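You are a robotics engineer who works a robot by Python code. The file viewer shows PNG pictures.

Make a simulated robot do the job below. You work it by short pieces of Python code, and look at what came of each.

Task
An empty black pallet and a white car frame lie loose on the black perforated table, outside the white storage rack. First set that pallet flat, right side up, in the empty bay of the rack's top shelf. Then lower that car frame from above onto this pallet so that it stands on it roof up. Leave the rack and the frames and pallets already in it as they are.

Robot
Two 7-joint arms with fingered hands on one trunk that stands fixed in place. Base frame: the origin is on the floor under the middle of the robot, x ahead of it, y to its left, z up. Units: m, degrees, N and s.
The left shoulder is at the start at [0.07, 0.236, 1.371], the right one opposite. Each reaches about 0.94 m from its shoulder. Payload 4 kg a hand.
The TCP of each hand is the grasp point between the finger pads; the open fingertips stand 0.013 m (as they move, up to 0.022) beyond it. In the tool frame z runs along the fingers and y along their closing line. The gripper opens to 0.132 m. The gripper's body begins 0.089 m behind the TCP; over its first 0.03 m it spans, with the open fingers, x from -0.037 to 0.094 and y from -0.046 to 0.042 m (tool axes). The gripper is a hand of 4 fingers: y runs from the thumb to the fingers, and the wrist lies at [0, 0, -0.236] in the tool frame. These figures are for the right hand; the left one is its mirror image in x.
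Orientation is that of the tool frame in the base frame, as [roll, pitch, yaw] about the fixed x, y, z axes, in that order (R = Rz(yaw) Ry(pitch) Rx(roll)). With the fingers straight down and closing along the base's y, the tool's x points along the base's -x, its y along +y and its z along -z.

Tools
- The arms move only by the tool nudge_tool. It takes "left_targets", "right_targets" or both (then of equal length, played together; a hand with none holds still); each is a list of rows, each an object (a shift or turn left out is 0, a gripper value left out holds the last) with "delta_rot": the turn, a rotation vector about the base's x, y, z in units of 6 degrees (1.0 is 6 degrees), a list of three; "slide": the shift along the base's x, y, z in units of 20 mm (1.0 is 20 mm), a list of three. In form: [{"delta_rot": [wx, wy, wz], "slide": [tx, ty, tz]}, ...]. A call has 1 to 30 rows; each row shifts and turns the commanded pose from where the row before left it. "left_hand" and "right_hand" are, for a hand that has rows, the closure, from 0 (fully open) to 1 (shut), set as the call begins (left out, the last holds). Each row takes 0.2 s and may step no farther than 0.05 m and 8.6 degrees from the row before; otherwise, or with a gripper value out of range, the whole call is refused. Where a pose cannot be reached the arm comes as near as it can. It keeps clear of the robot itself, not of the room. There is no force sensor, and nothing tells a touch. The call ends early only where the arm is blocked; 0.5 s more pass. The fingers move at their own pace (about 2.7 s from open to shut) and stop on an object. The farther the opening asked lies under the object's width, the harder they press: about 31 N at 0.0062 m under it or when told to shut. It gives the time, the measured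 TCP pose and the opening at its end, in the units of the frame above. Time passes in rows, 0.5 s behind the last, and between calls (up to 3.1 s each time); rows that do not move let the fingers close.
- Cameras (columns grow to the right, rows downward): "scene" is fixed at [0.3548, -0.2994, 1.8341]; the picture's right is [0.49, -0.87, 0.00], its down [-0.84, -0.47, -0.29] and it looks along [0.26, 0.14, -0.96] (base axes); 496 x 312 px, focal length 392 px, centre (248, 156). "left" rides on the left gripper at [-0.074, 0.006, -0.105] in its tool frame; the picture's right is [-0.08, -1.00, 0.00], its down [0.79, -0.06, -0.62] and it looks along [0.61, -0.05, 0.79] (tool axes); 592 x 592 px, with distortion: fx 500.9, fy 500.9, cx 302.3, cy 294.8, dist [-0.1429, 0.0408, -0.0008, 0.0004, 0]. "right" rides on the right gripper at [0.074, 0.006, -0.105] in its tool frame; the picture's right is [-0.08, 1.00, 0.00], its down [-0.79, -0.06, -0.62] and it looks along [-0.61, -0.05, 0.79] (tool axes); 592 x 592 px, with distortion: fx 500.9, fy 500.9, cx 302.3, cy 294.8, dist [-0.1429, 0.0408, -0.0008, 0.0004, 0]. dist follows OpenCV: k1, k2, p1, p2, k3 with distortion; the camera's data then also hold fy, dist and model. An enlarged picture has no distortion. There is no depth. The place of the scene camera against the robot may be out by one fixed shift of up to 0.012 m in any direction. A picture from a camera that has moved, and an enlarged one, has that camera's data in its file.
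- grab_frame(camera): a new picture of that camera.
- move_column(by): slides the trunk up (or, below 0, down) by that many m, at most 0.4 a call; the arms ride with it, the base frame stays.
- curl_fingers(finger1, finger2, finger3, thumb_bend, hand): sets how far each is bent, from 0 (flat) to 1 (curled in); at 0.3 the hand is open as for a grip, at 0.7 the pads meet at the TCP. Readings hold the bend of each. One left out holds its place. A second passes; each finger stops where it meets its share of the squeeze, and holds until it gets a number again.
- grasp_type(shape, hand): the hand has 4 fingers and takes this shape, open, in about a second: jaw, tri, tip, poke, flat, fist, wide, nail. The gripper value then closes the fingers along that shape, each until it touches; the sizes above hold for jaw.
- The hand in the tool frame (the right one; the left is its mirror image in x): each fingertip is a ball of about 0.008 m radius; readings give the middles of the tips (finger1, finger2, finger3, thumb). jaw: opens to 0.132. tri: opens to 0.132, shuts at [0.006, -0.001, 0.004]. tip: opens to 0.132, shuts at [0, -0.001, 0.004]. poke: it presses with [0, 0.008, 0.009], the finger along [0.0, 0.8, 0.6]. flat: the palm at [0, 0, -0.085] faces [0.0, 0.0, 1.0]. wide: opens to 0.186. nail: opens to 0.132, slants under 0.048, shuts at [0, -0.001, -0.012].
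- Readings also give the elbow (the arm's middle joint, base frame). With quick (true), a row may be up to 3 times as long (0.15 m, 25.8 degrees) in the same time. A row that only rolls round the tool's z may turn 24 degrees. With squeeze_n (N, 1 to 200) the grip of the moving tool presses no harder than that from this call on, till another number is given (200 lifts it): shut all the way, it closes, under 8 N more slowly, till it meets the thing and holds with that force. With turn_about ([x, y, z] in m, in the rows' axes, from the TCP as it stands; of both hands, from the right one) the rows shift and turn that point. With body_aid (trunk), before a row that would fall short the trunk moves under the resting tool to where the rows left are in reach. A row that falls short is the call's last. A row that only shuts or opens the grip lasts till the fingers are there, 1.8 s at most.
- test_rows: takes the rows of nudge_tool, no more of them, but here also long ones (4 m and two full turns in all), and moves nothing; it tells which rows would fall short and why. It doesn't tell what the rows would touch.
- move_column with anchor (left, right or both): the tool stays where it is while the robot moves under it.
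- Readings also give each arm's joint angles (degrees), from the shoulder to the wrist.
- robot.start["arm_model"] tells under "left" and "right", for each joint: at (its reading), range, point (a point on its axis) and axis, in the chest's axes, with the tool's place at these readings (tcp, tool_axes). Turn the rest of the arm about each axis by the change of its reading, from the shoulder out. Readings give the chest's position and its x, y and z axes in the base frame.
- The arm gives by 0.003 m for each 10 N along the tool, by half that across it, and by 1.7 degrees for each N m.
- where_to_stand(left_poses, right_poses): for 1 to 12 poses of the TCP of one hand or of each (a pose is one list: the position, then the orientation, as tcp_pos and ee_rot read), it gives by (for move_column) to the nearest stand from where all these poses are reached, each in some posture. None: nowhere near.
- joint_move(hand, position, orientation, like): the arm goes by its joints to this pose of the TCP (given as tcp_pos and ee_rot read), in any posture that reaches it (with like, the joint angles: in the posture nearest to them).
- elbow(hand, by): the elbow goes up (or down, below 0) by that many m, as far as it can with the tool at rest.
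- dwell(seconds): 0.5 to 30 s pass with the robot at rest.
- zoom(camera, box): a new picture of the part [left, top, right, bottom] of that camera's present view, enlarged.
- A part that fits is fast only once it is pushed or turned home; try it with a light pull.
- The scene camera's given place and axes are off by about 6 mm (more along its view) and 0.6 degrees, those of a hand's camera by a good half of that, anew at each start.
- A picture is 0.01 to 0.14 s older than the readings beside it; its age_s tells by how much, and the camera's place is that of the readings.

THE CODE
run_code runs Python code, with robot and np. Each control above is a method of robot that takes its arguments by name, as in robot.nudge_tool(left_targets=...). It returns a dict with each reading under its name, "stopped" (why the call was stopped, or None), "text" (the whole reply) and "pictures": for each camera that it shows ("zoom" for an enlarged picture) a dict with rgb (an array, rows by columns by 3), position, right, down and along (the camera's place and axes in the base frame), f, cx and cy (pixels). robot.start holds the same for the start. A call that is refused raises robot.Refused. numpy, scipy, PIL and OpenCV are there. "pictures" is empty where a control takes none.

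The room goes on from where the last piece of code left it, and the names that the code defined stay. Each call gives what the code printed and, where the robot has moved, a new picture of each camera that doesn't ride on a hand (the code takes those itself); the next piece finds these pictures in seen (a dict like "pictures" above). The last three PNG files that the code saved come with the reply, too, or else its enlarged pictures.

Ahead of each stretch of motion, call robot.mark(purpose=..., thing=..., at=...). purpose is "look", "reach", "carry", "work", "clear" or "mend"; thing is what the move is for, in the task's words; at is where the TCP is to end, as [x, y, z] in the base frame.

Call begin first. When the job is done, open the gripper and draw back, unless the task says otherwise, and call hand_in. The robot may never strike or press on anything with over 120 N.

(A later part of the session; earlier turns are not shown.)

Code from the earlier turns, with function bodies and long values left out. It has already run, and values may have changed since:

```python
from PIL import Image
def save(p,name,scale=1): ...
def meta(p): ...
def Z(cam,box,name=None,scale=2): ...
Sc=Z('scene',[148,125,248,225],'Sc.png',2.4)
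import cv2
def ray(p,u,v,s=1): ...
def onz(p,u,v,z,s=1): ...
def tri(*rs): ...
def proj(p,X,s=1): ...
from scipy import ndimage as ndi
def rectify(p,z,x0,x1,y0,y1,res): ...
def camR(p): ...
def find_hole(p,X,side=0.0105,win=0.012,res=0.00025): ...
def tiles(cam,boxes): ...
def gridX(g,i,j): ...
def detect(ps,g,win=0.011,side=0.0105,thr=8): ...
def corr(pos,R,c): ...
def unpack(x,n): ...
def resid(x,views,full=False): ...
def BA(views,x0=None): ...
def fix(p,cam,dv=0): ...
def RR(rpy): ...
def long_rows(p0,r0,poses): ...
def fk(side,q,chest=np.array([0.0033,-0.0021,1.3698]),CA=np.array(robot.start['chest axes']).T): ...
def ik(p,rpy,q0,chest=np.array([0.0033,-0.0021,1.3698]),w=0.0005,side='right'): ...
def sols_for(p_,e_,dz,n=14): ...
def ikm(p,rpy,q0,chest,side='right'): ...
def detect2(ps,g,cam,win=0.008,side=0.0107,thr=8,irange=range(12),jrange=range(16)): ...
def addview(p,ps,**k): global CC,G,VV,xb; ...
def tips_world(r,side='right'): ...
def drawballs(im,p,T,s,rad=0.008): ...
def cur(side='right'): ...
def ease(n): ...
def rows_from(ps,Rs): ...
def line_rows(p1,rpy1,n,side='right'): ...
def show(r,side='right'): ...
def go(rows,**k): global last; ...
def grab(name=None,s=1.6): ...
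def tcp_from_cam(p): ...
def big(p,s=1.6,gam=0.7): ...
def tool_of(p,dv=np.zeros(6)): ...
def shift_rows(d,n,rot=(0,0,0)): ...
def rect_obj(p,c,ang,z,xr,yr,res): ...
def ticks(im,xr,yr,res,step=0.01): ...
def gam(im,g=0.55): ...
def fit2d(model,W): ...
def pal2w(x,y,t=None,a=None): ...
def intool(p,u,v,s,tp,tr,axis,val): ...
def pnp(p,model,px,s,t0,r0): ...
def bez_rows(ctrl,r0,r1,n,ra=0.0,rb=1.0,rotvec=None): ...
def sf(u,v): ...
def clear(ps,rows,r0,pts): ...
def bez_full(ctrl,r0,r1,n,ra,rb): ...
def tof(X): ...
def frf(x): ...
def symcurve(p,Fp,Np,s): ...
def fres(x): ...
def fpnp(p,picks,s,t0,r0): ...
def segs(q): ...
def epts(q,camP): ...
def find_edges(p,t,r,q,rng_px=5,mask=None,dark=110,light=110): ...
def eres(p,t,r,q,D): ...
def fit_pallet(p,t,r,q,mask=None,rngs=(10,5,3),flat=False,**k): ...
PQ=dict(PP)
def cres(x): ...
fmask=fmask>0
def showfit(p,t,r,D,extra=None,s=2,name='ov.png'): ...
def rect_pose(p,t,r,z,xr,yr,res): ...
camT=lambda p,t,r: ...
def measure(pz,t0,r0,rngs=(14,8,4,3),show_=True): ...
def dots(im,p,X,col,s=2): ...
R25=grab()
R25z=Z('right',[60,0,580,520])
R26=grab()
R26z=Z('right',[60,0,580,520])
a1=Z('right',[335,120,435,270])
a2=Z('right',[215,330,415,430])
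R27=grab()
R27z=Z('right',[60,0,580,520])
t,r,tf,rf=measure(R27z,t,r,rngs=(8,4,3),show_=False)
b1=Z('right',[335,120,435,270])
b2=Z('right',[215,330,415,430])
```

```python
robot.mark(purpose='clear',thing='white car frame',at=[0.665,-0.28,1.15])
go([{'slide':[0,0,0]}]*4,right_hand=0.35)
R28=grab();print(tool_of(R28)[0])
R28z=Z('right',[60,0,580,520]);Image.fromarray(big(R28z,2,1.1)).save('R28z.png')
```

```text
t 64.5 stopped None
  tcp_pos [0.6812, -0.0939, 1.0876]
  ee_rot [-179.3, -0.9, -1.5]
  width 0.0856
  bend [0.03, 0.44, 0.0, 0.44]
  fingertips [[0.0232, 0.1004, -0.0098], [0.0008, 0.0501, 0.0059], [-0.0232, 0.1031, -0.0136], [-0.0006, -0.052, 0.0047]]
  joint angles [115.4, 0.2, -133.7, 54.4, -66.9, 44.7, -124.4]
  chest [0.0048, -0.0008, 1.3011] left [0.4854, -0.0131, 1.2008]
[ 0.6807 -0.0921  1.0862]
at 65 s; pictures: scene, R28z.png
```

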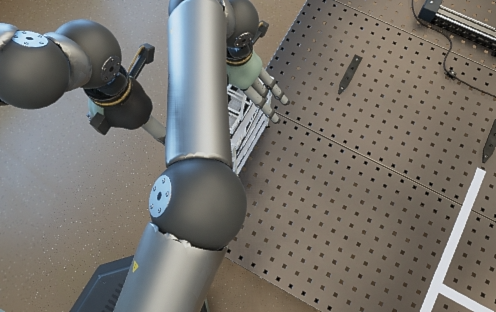

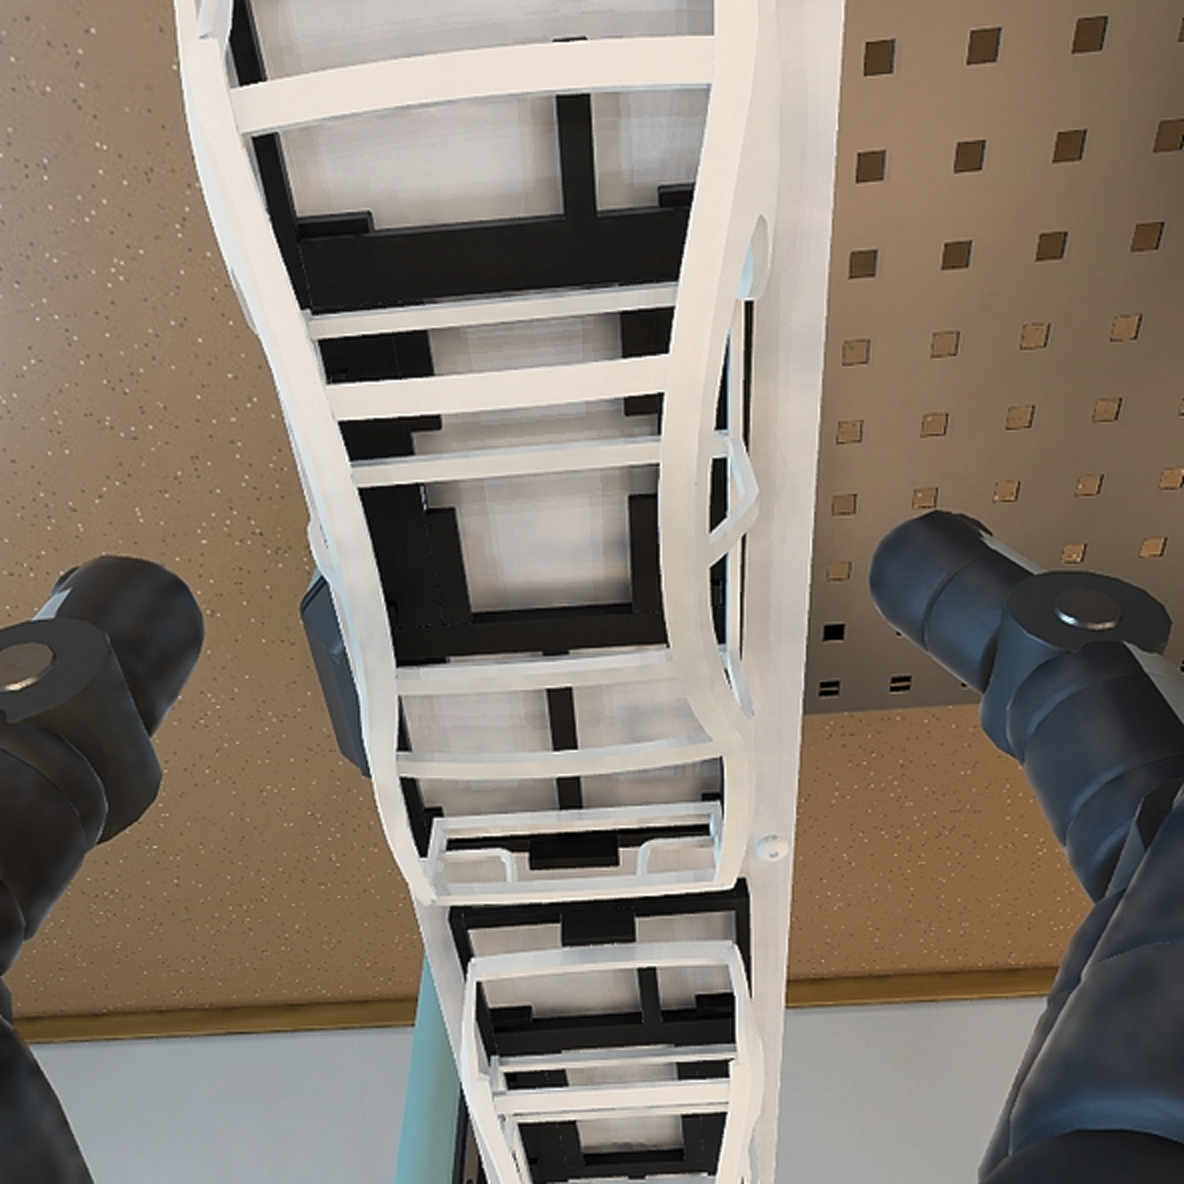

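```python
f28=fix(R28z,'right')
pk=[('rf2f',1,335,421),('rf2f',-1,664,391),('rf2r',1,324,385),('rf2r',-1,669,354),('rf1f',1,398,695),('rf1f',-1,677,672),('cowlf',1,398,775),('cowlf',-1,722,754),('bump',1,432,818),('bump',-1,721,802),('deckf',1,241,136),('deckf',-1,708,85),('ftop',1,432,905),('ftop',-1,728,888),('Btop',-1,710,569)]
tf,rf,e=fpnp(f28,pk,2,tf,rf);print(tf,rf.as_euler('xyz',degrees=True),np.abs(e).max())
m2=ndi.binary_dilation(fmask,iterations=3)
for flat in (False,True):
    t2,r2,D,e=fit_pallet(f28,t,r,PQ,m2,rngs=(8,4,3),flat=flat);print(t2,r2.as_euler('xyz',degrees=True),D['ok'].sum())
    print('  frame rel pallet',r2.inv().apply(tf-t2)*1000,(r2.inv()*rf).as_euler('xyz',degrees=True))
tp,tr=tool_of(R28)
rows,ps=bez_rows([tp,tp+[0,0,0.06],tp+[0,0,0.075],[0.675,-0.19,1.175],[0.665,-0.28,1.145]],tr,RR([180,0,-75]),18,0.25,1.0)
boxes=[([0.393,-0.141,0.75],[0.772,-0.052,1.036]),([0.41,-0.132,1.03],[0.58,-0.064,1.09]),([0.60,-0.124,1.03],[0.761,-0.06,1.089])]
hp2=np.array([[0,-0.052,0.013],[0,0.05,0.013],[0,-0.08,0.013],[0,0.08,0.013],[0.03,0.11,0],[-0.03,0.11,0],[0.1,0,-0.085]])
print(clear(ps,rows,tr,hp2));print(robot.test_rows(right_targets=rows)['text'])
```

```text
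[ 0.6799 -0.0914  1.0422] [ 0.0305 -0.1241  0.1015] 2.9
[ 0.6772 -0.0914  1.0431] [-0.6958  0.1746 -0.7875] 84
  frame rel pallet [ 2.6283  0.0567 -0.9361] [ 0.7235 -0.3095  0.8853]
[ 0.6772 -0.0914  1.0426] [-0.0001  0.0002 -0.8239] 83
  frame rel pallet [ 2.7009  0.0433 -0.4621] [ 0.0305 -0.1243  0.9254]
max step 0.02044189107449211 8.141361899668743
[[0.039, 0.097, 0.018], [0.044, 0.097, 0.018], [0.054, 0.098, 0.018], [0.066, 0.101, 0.023], [0.081, 0.104, 0.032], [0.095, 0.107, 0.043], [0.105, 0.112, 0.052], [0.11, 0.117, 0.057], [0.112, 0.124, 0.059], [0.113, 0.131, 0.06], [0.112, 0.139, 0.06], [0.112, 0.147, 0.069], [0.117, 0.154, 0.084], [0.126, 0.16, 0.101], [0.135, 0.161, 0.117], [0.144, 0.159, 0.13], [0.15, 0.158, 0.139], [0.152, 0.157, 0.142]]
every row is in reach
right fingertips at the last pose, as now bent (base frame): [[0.574, -0.33, 1.155], [0.617, -0.294, 1.14], [0.56, -0.286, 1.158], [0.716, -0.268, 1.141]]
at 65 s; pictures: scene
```

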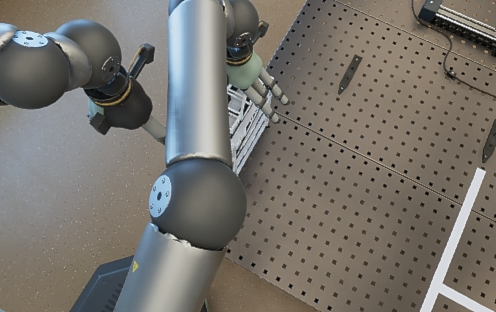

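```python
go(rows,right_hand=0.0)
R29=grab('R29.png')
f29=fix(R29,'right');u=proj(f29,[0.678,-0.093,1.055])[0];print(u)
x0=int(np.clip(u[0]-190,0,212));y0=int(np.clip(u[1]-120,0,352))
R29z=Z('right',[x0,y0,x0+380,y0+240]);Image.fromarray(big(R29z,2,1.2)).save('R29z.png')
Sf2=Z('scene',[140,55,300,245]);save(Sf2,'Sf2.png',2.6)
```

```text
t 69.1 stopped None
  tcp_pos [0.6649, -0.2835, 1.1472]
  ee_rot [179.9, 0.3, -75.0]
  width 0.132
  bend [0.02, 0.29, 0.01, 0.3]
  fingertips [[0.0232, 0.1004, -0.0098], [-0.0009, 0.0752, 0.0056], [-0.0232, 0.1031, -0.0136], [0.0004, -0.0744, 0.004]]
  joint angles [121.9, 19.3, -134.4, 58.0, -79.4, 42.2, -74.2]
  chest [0.0059, -0.0005, 1.3006] left [0.4842, -0.0137, 1.2016]
[220.5942 426.0113]
at 69 s; pictures: scene, R29.png, R29z.png, Sf2.png
```

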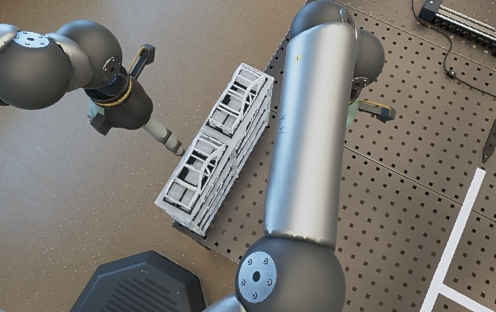

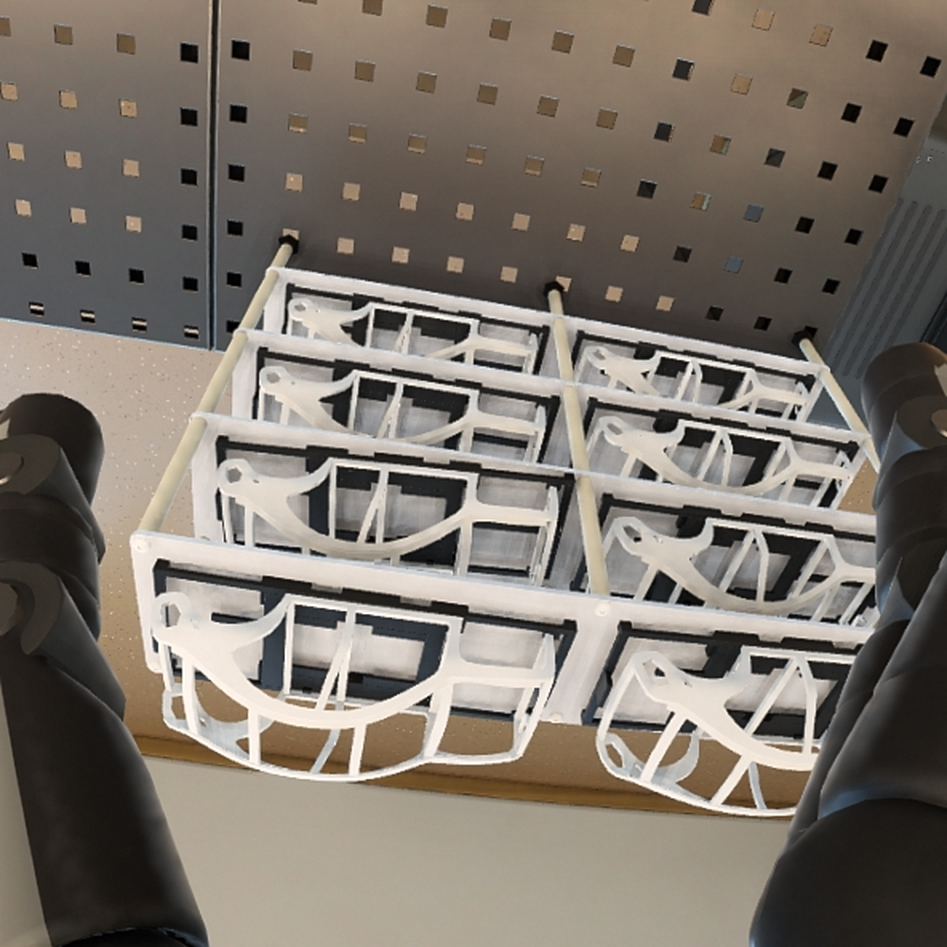

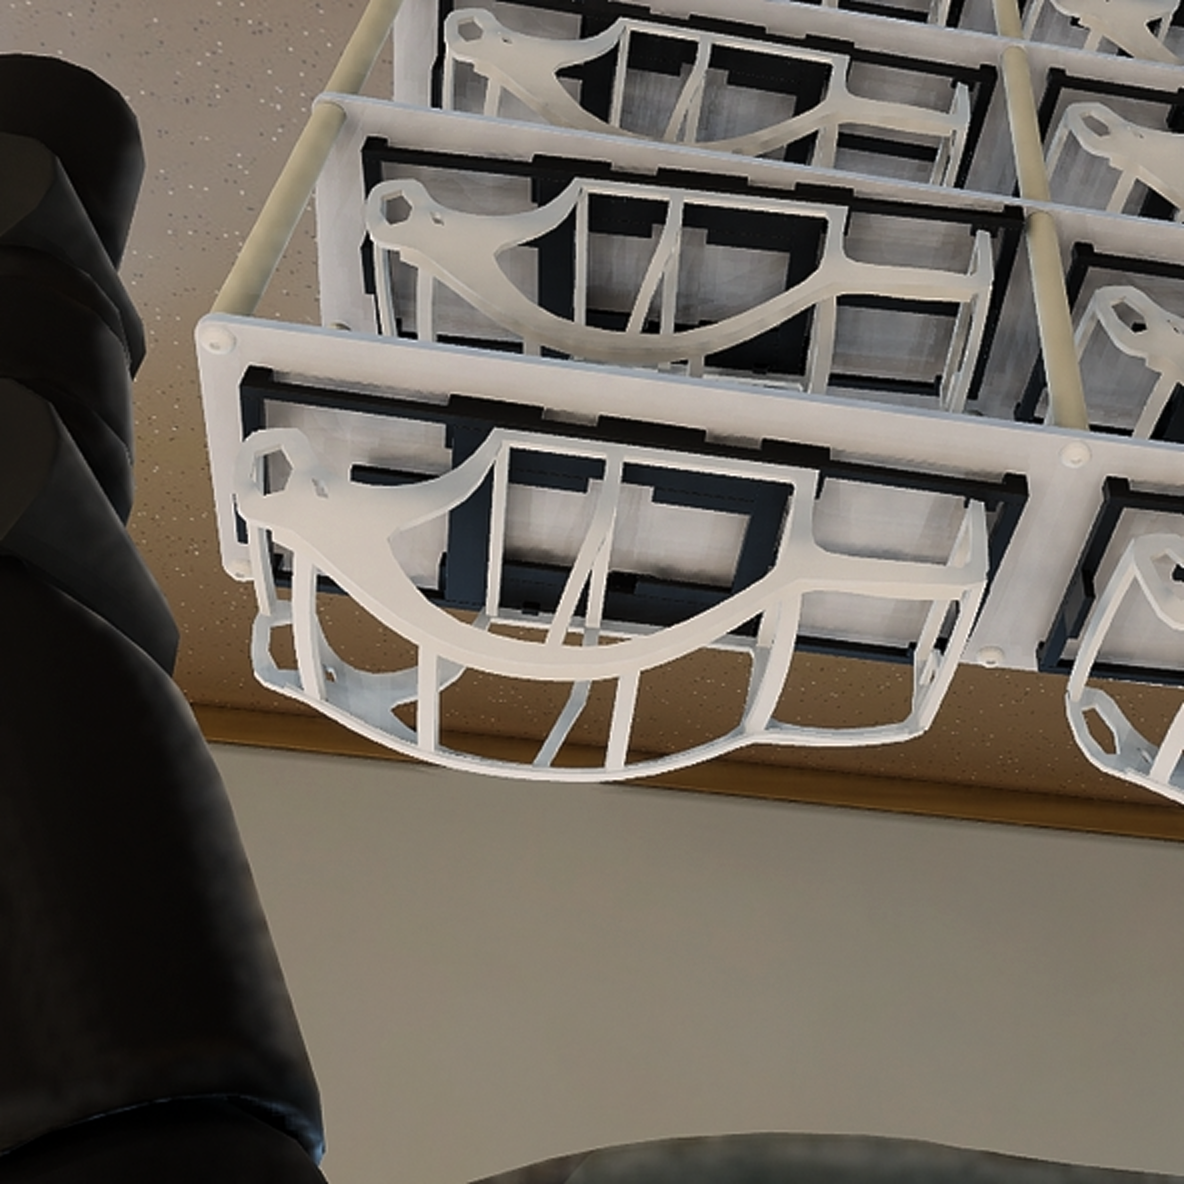

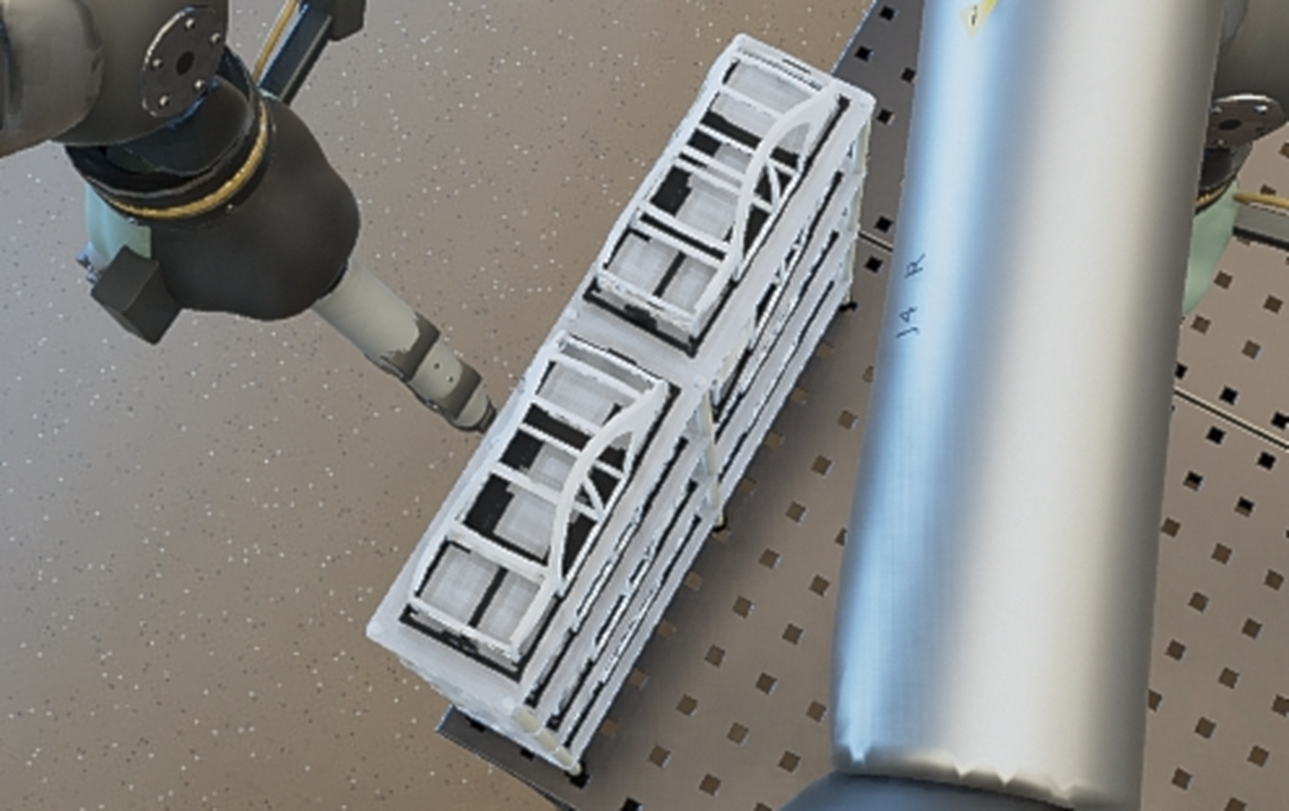

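```python
c=Z('right',[165,350,305,470]);Image.fromarray(big(c,2,0.75)[::-1,::-1]).save('seat.png')
Sc2=Z('scene',[148,125,248,225])
A_=np.asarray(Sc['rgb']).astype(np.uint8)[:,90:390];B_=np.asarray(Sc2['rgb']).astype(np.uint8)[:,90:390]
Image.fromarray(np.hstack([A_,B_])).resize((1200,624),Image.BICUBIC).save('cmp.png')
ga=A_[60:300,20:250].mean(2).astype(np.float32);gb=B_[60:300,20:250].mean(2).astype(np.float32)
print(cv2.phaseCorrelate(ga,gb))
```

```text
((0.0005770748332594167, -0.00320681115893251), 0.9616802950700124)
at 69 s; pictures: seat.png, cmp.png
```

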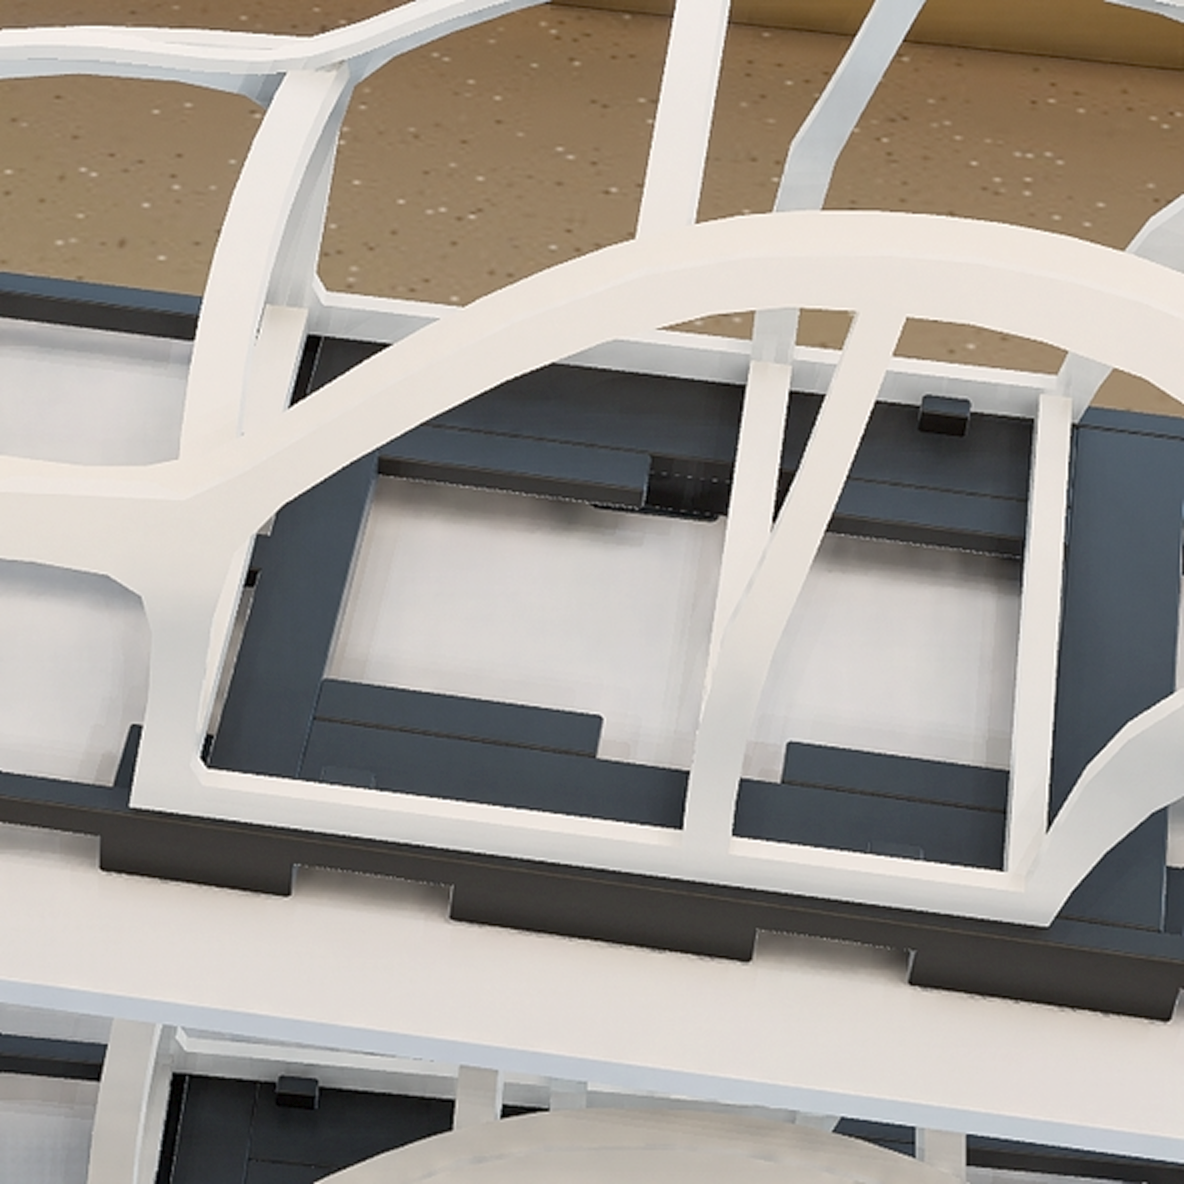

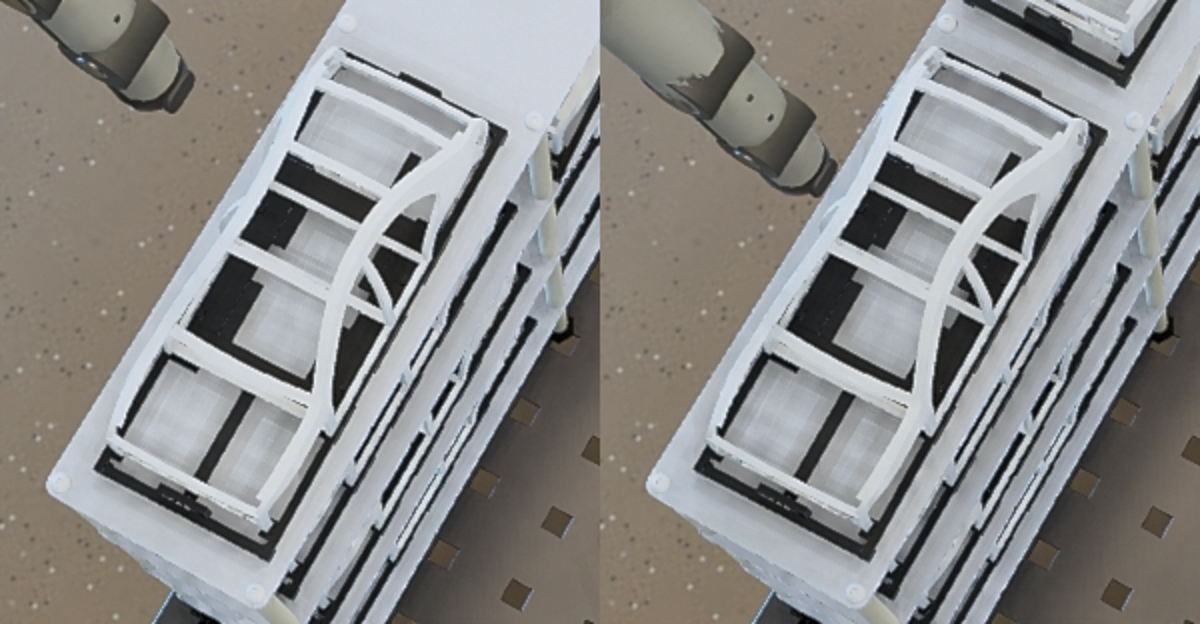

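Request:
hand_in()

```text
Handed in.
```

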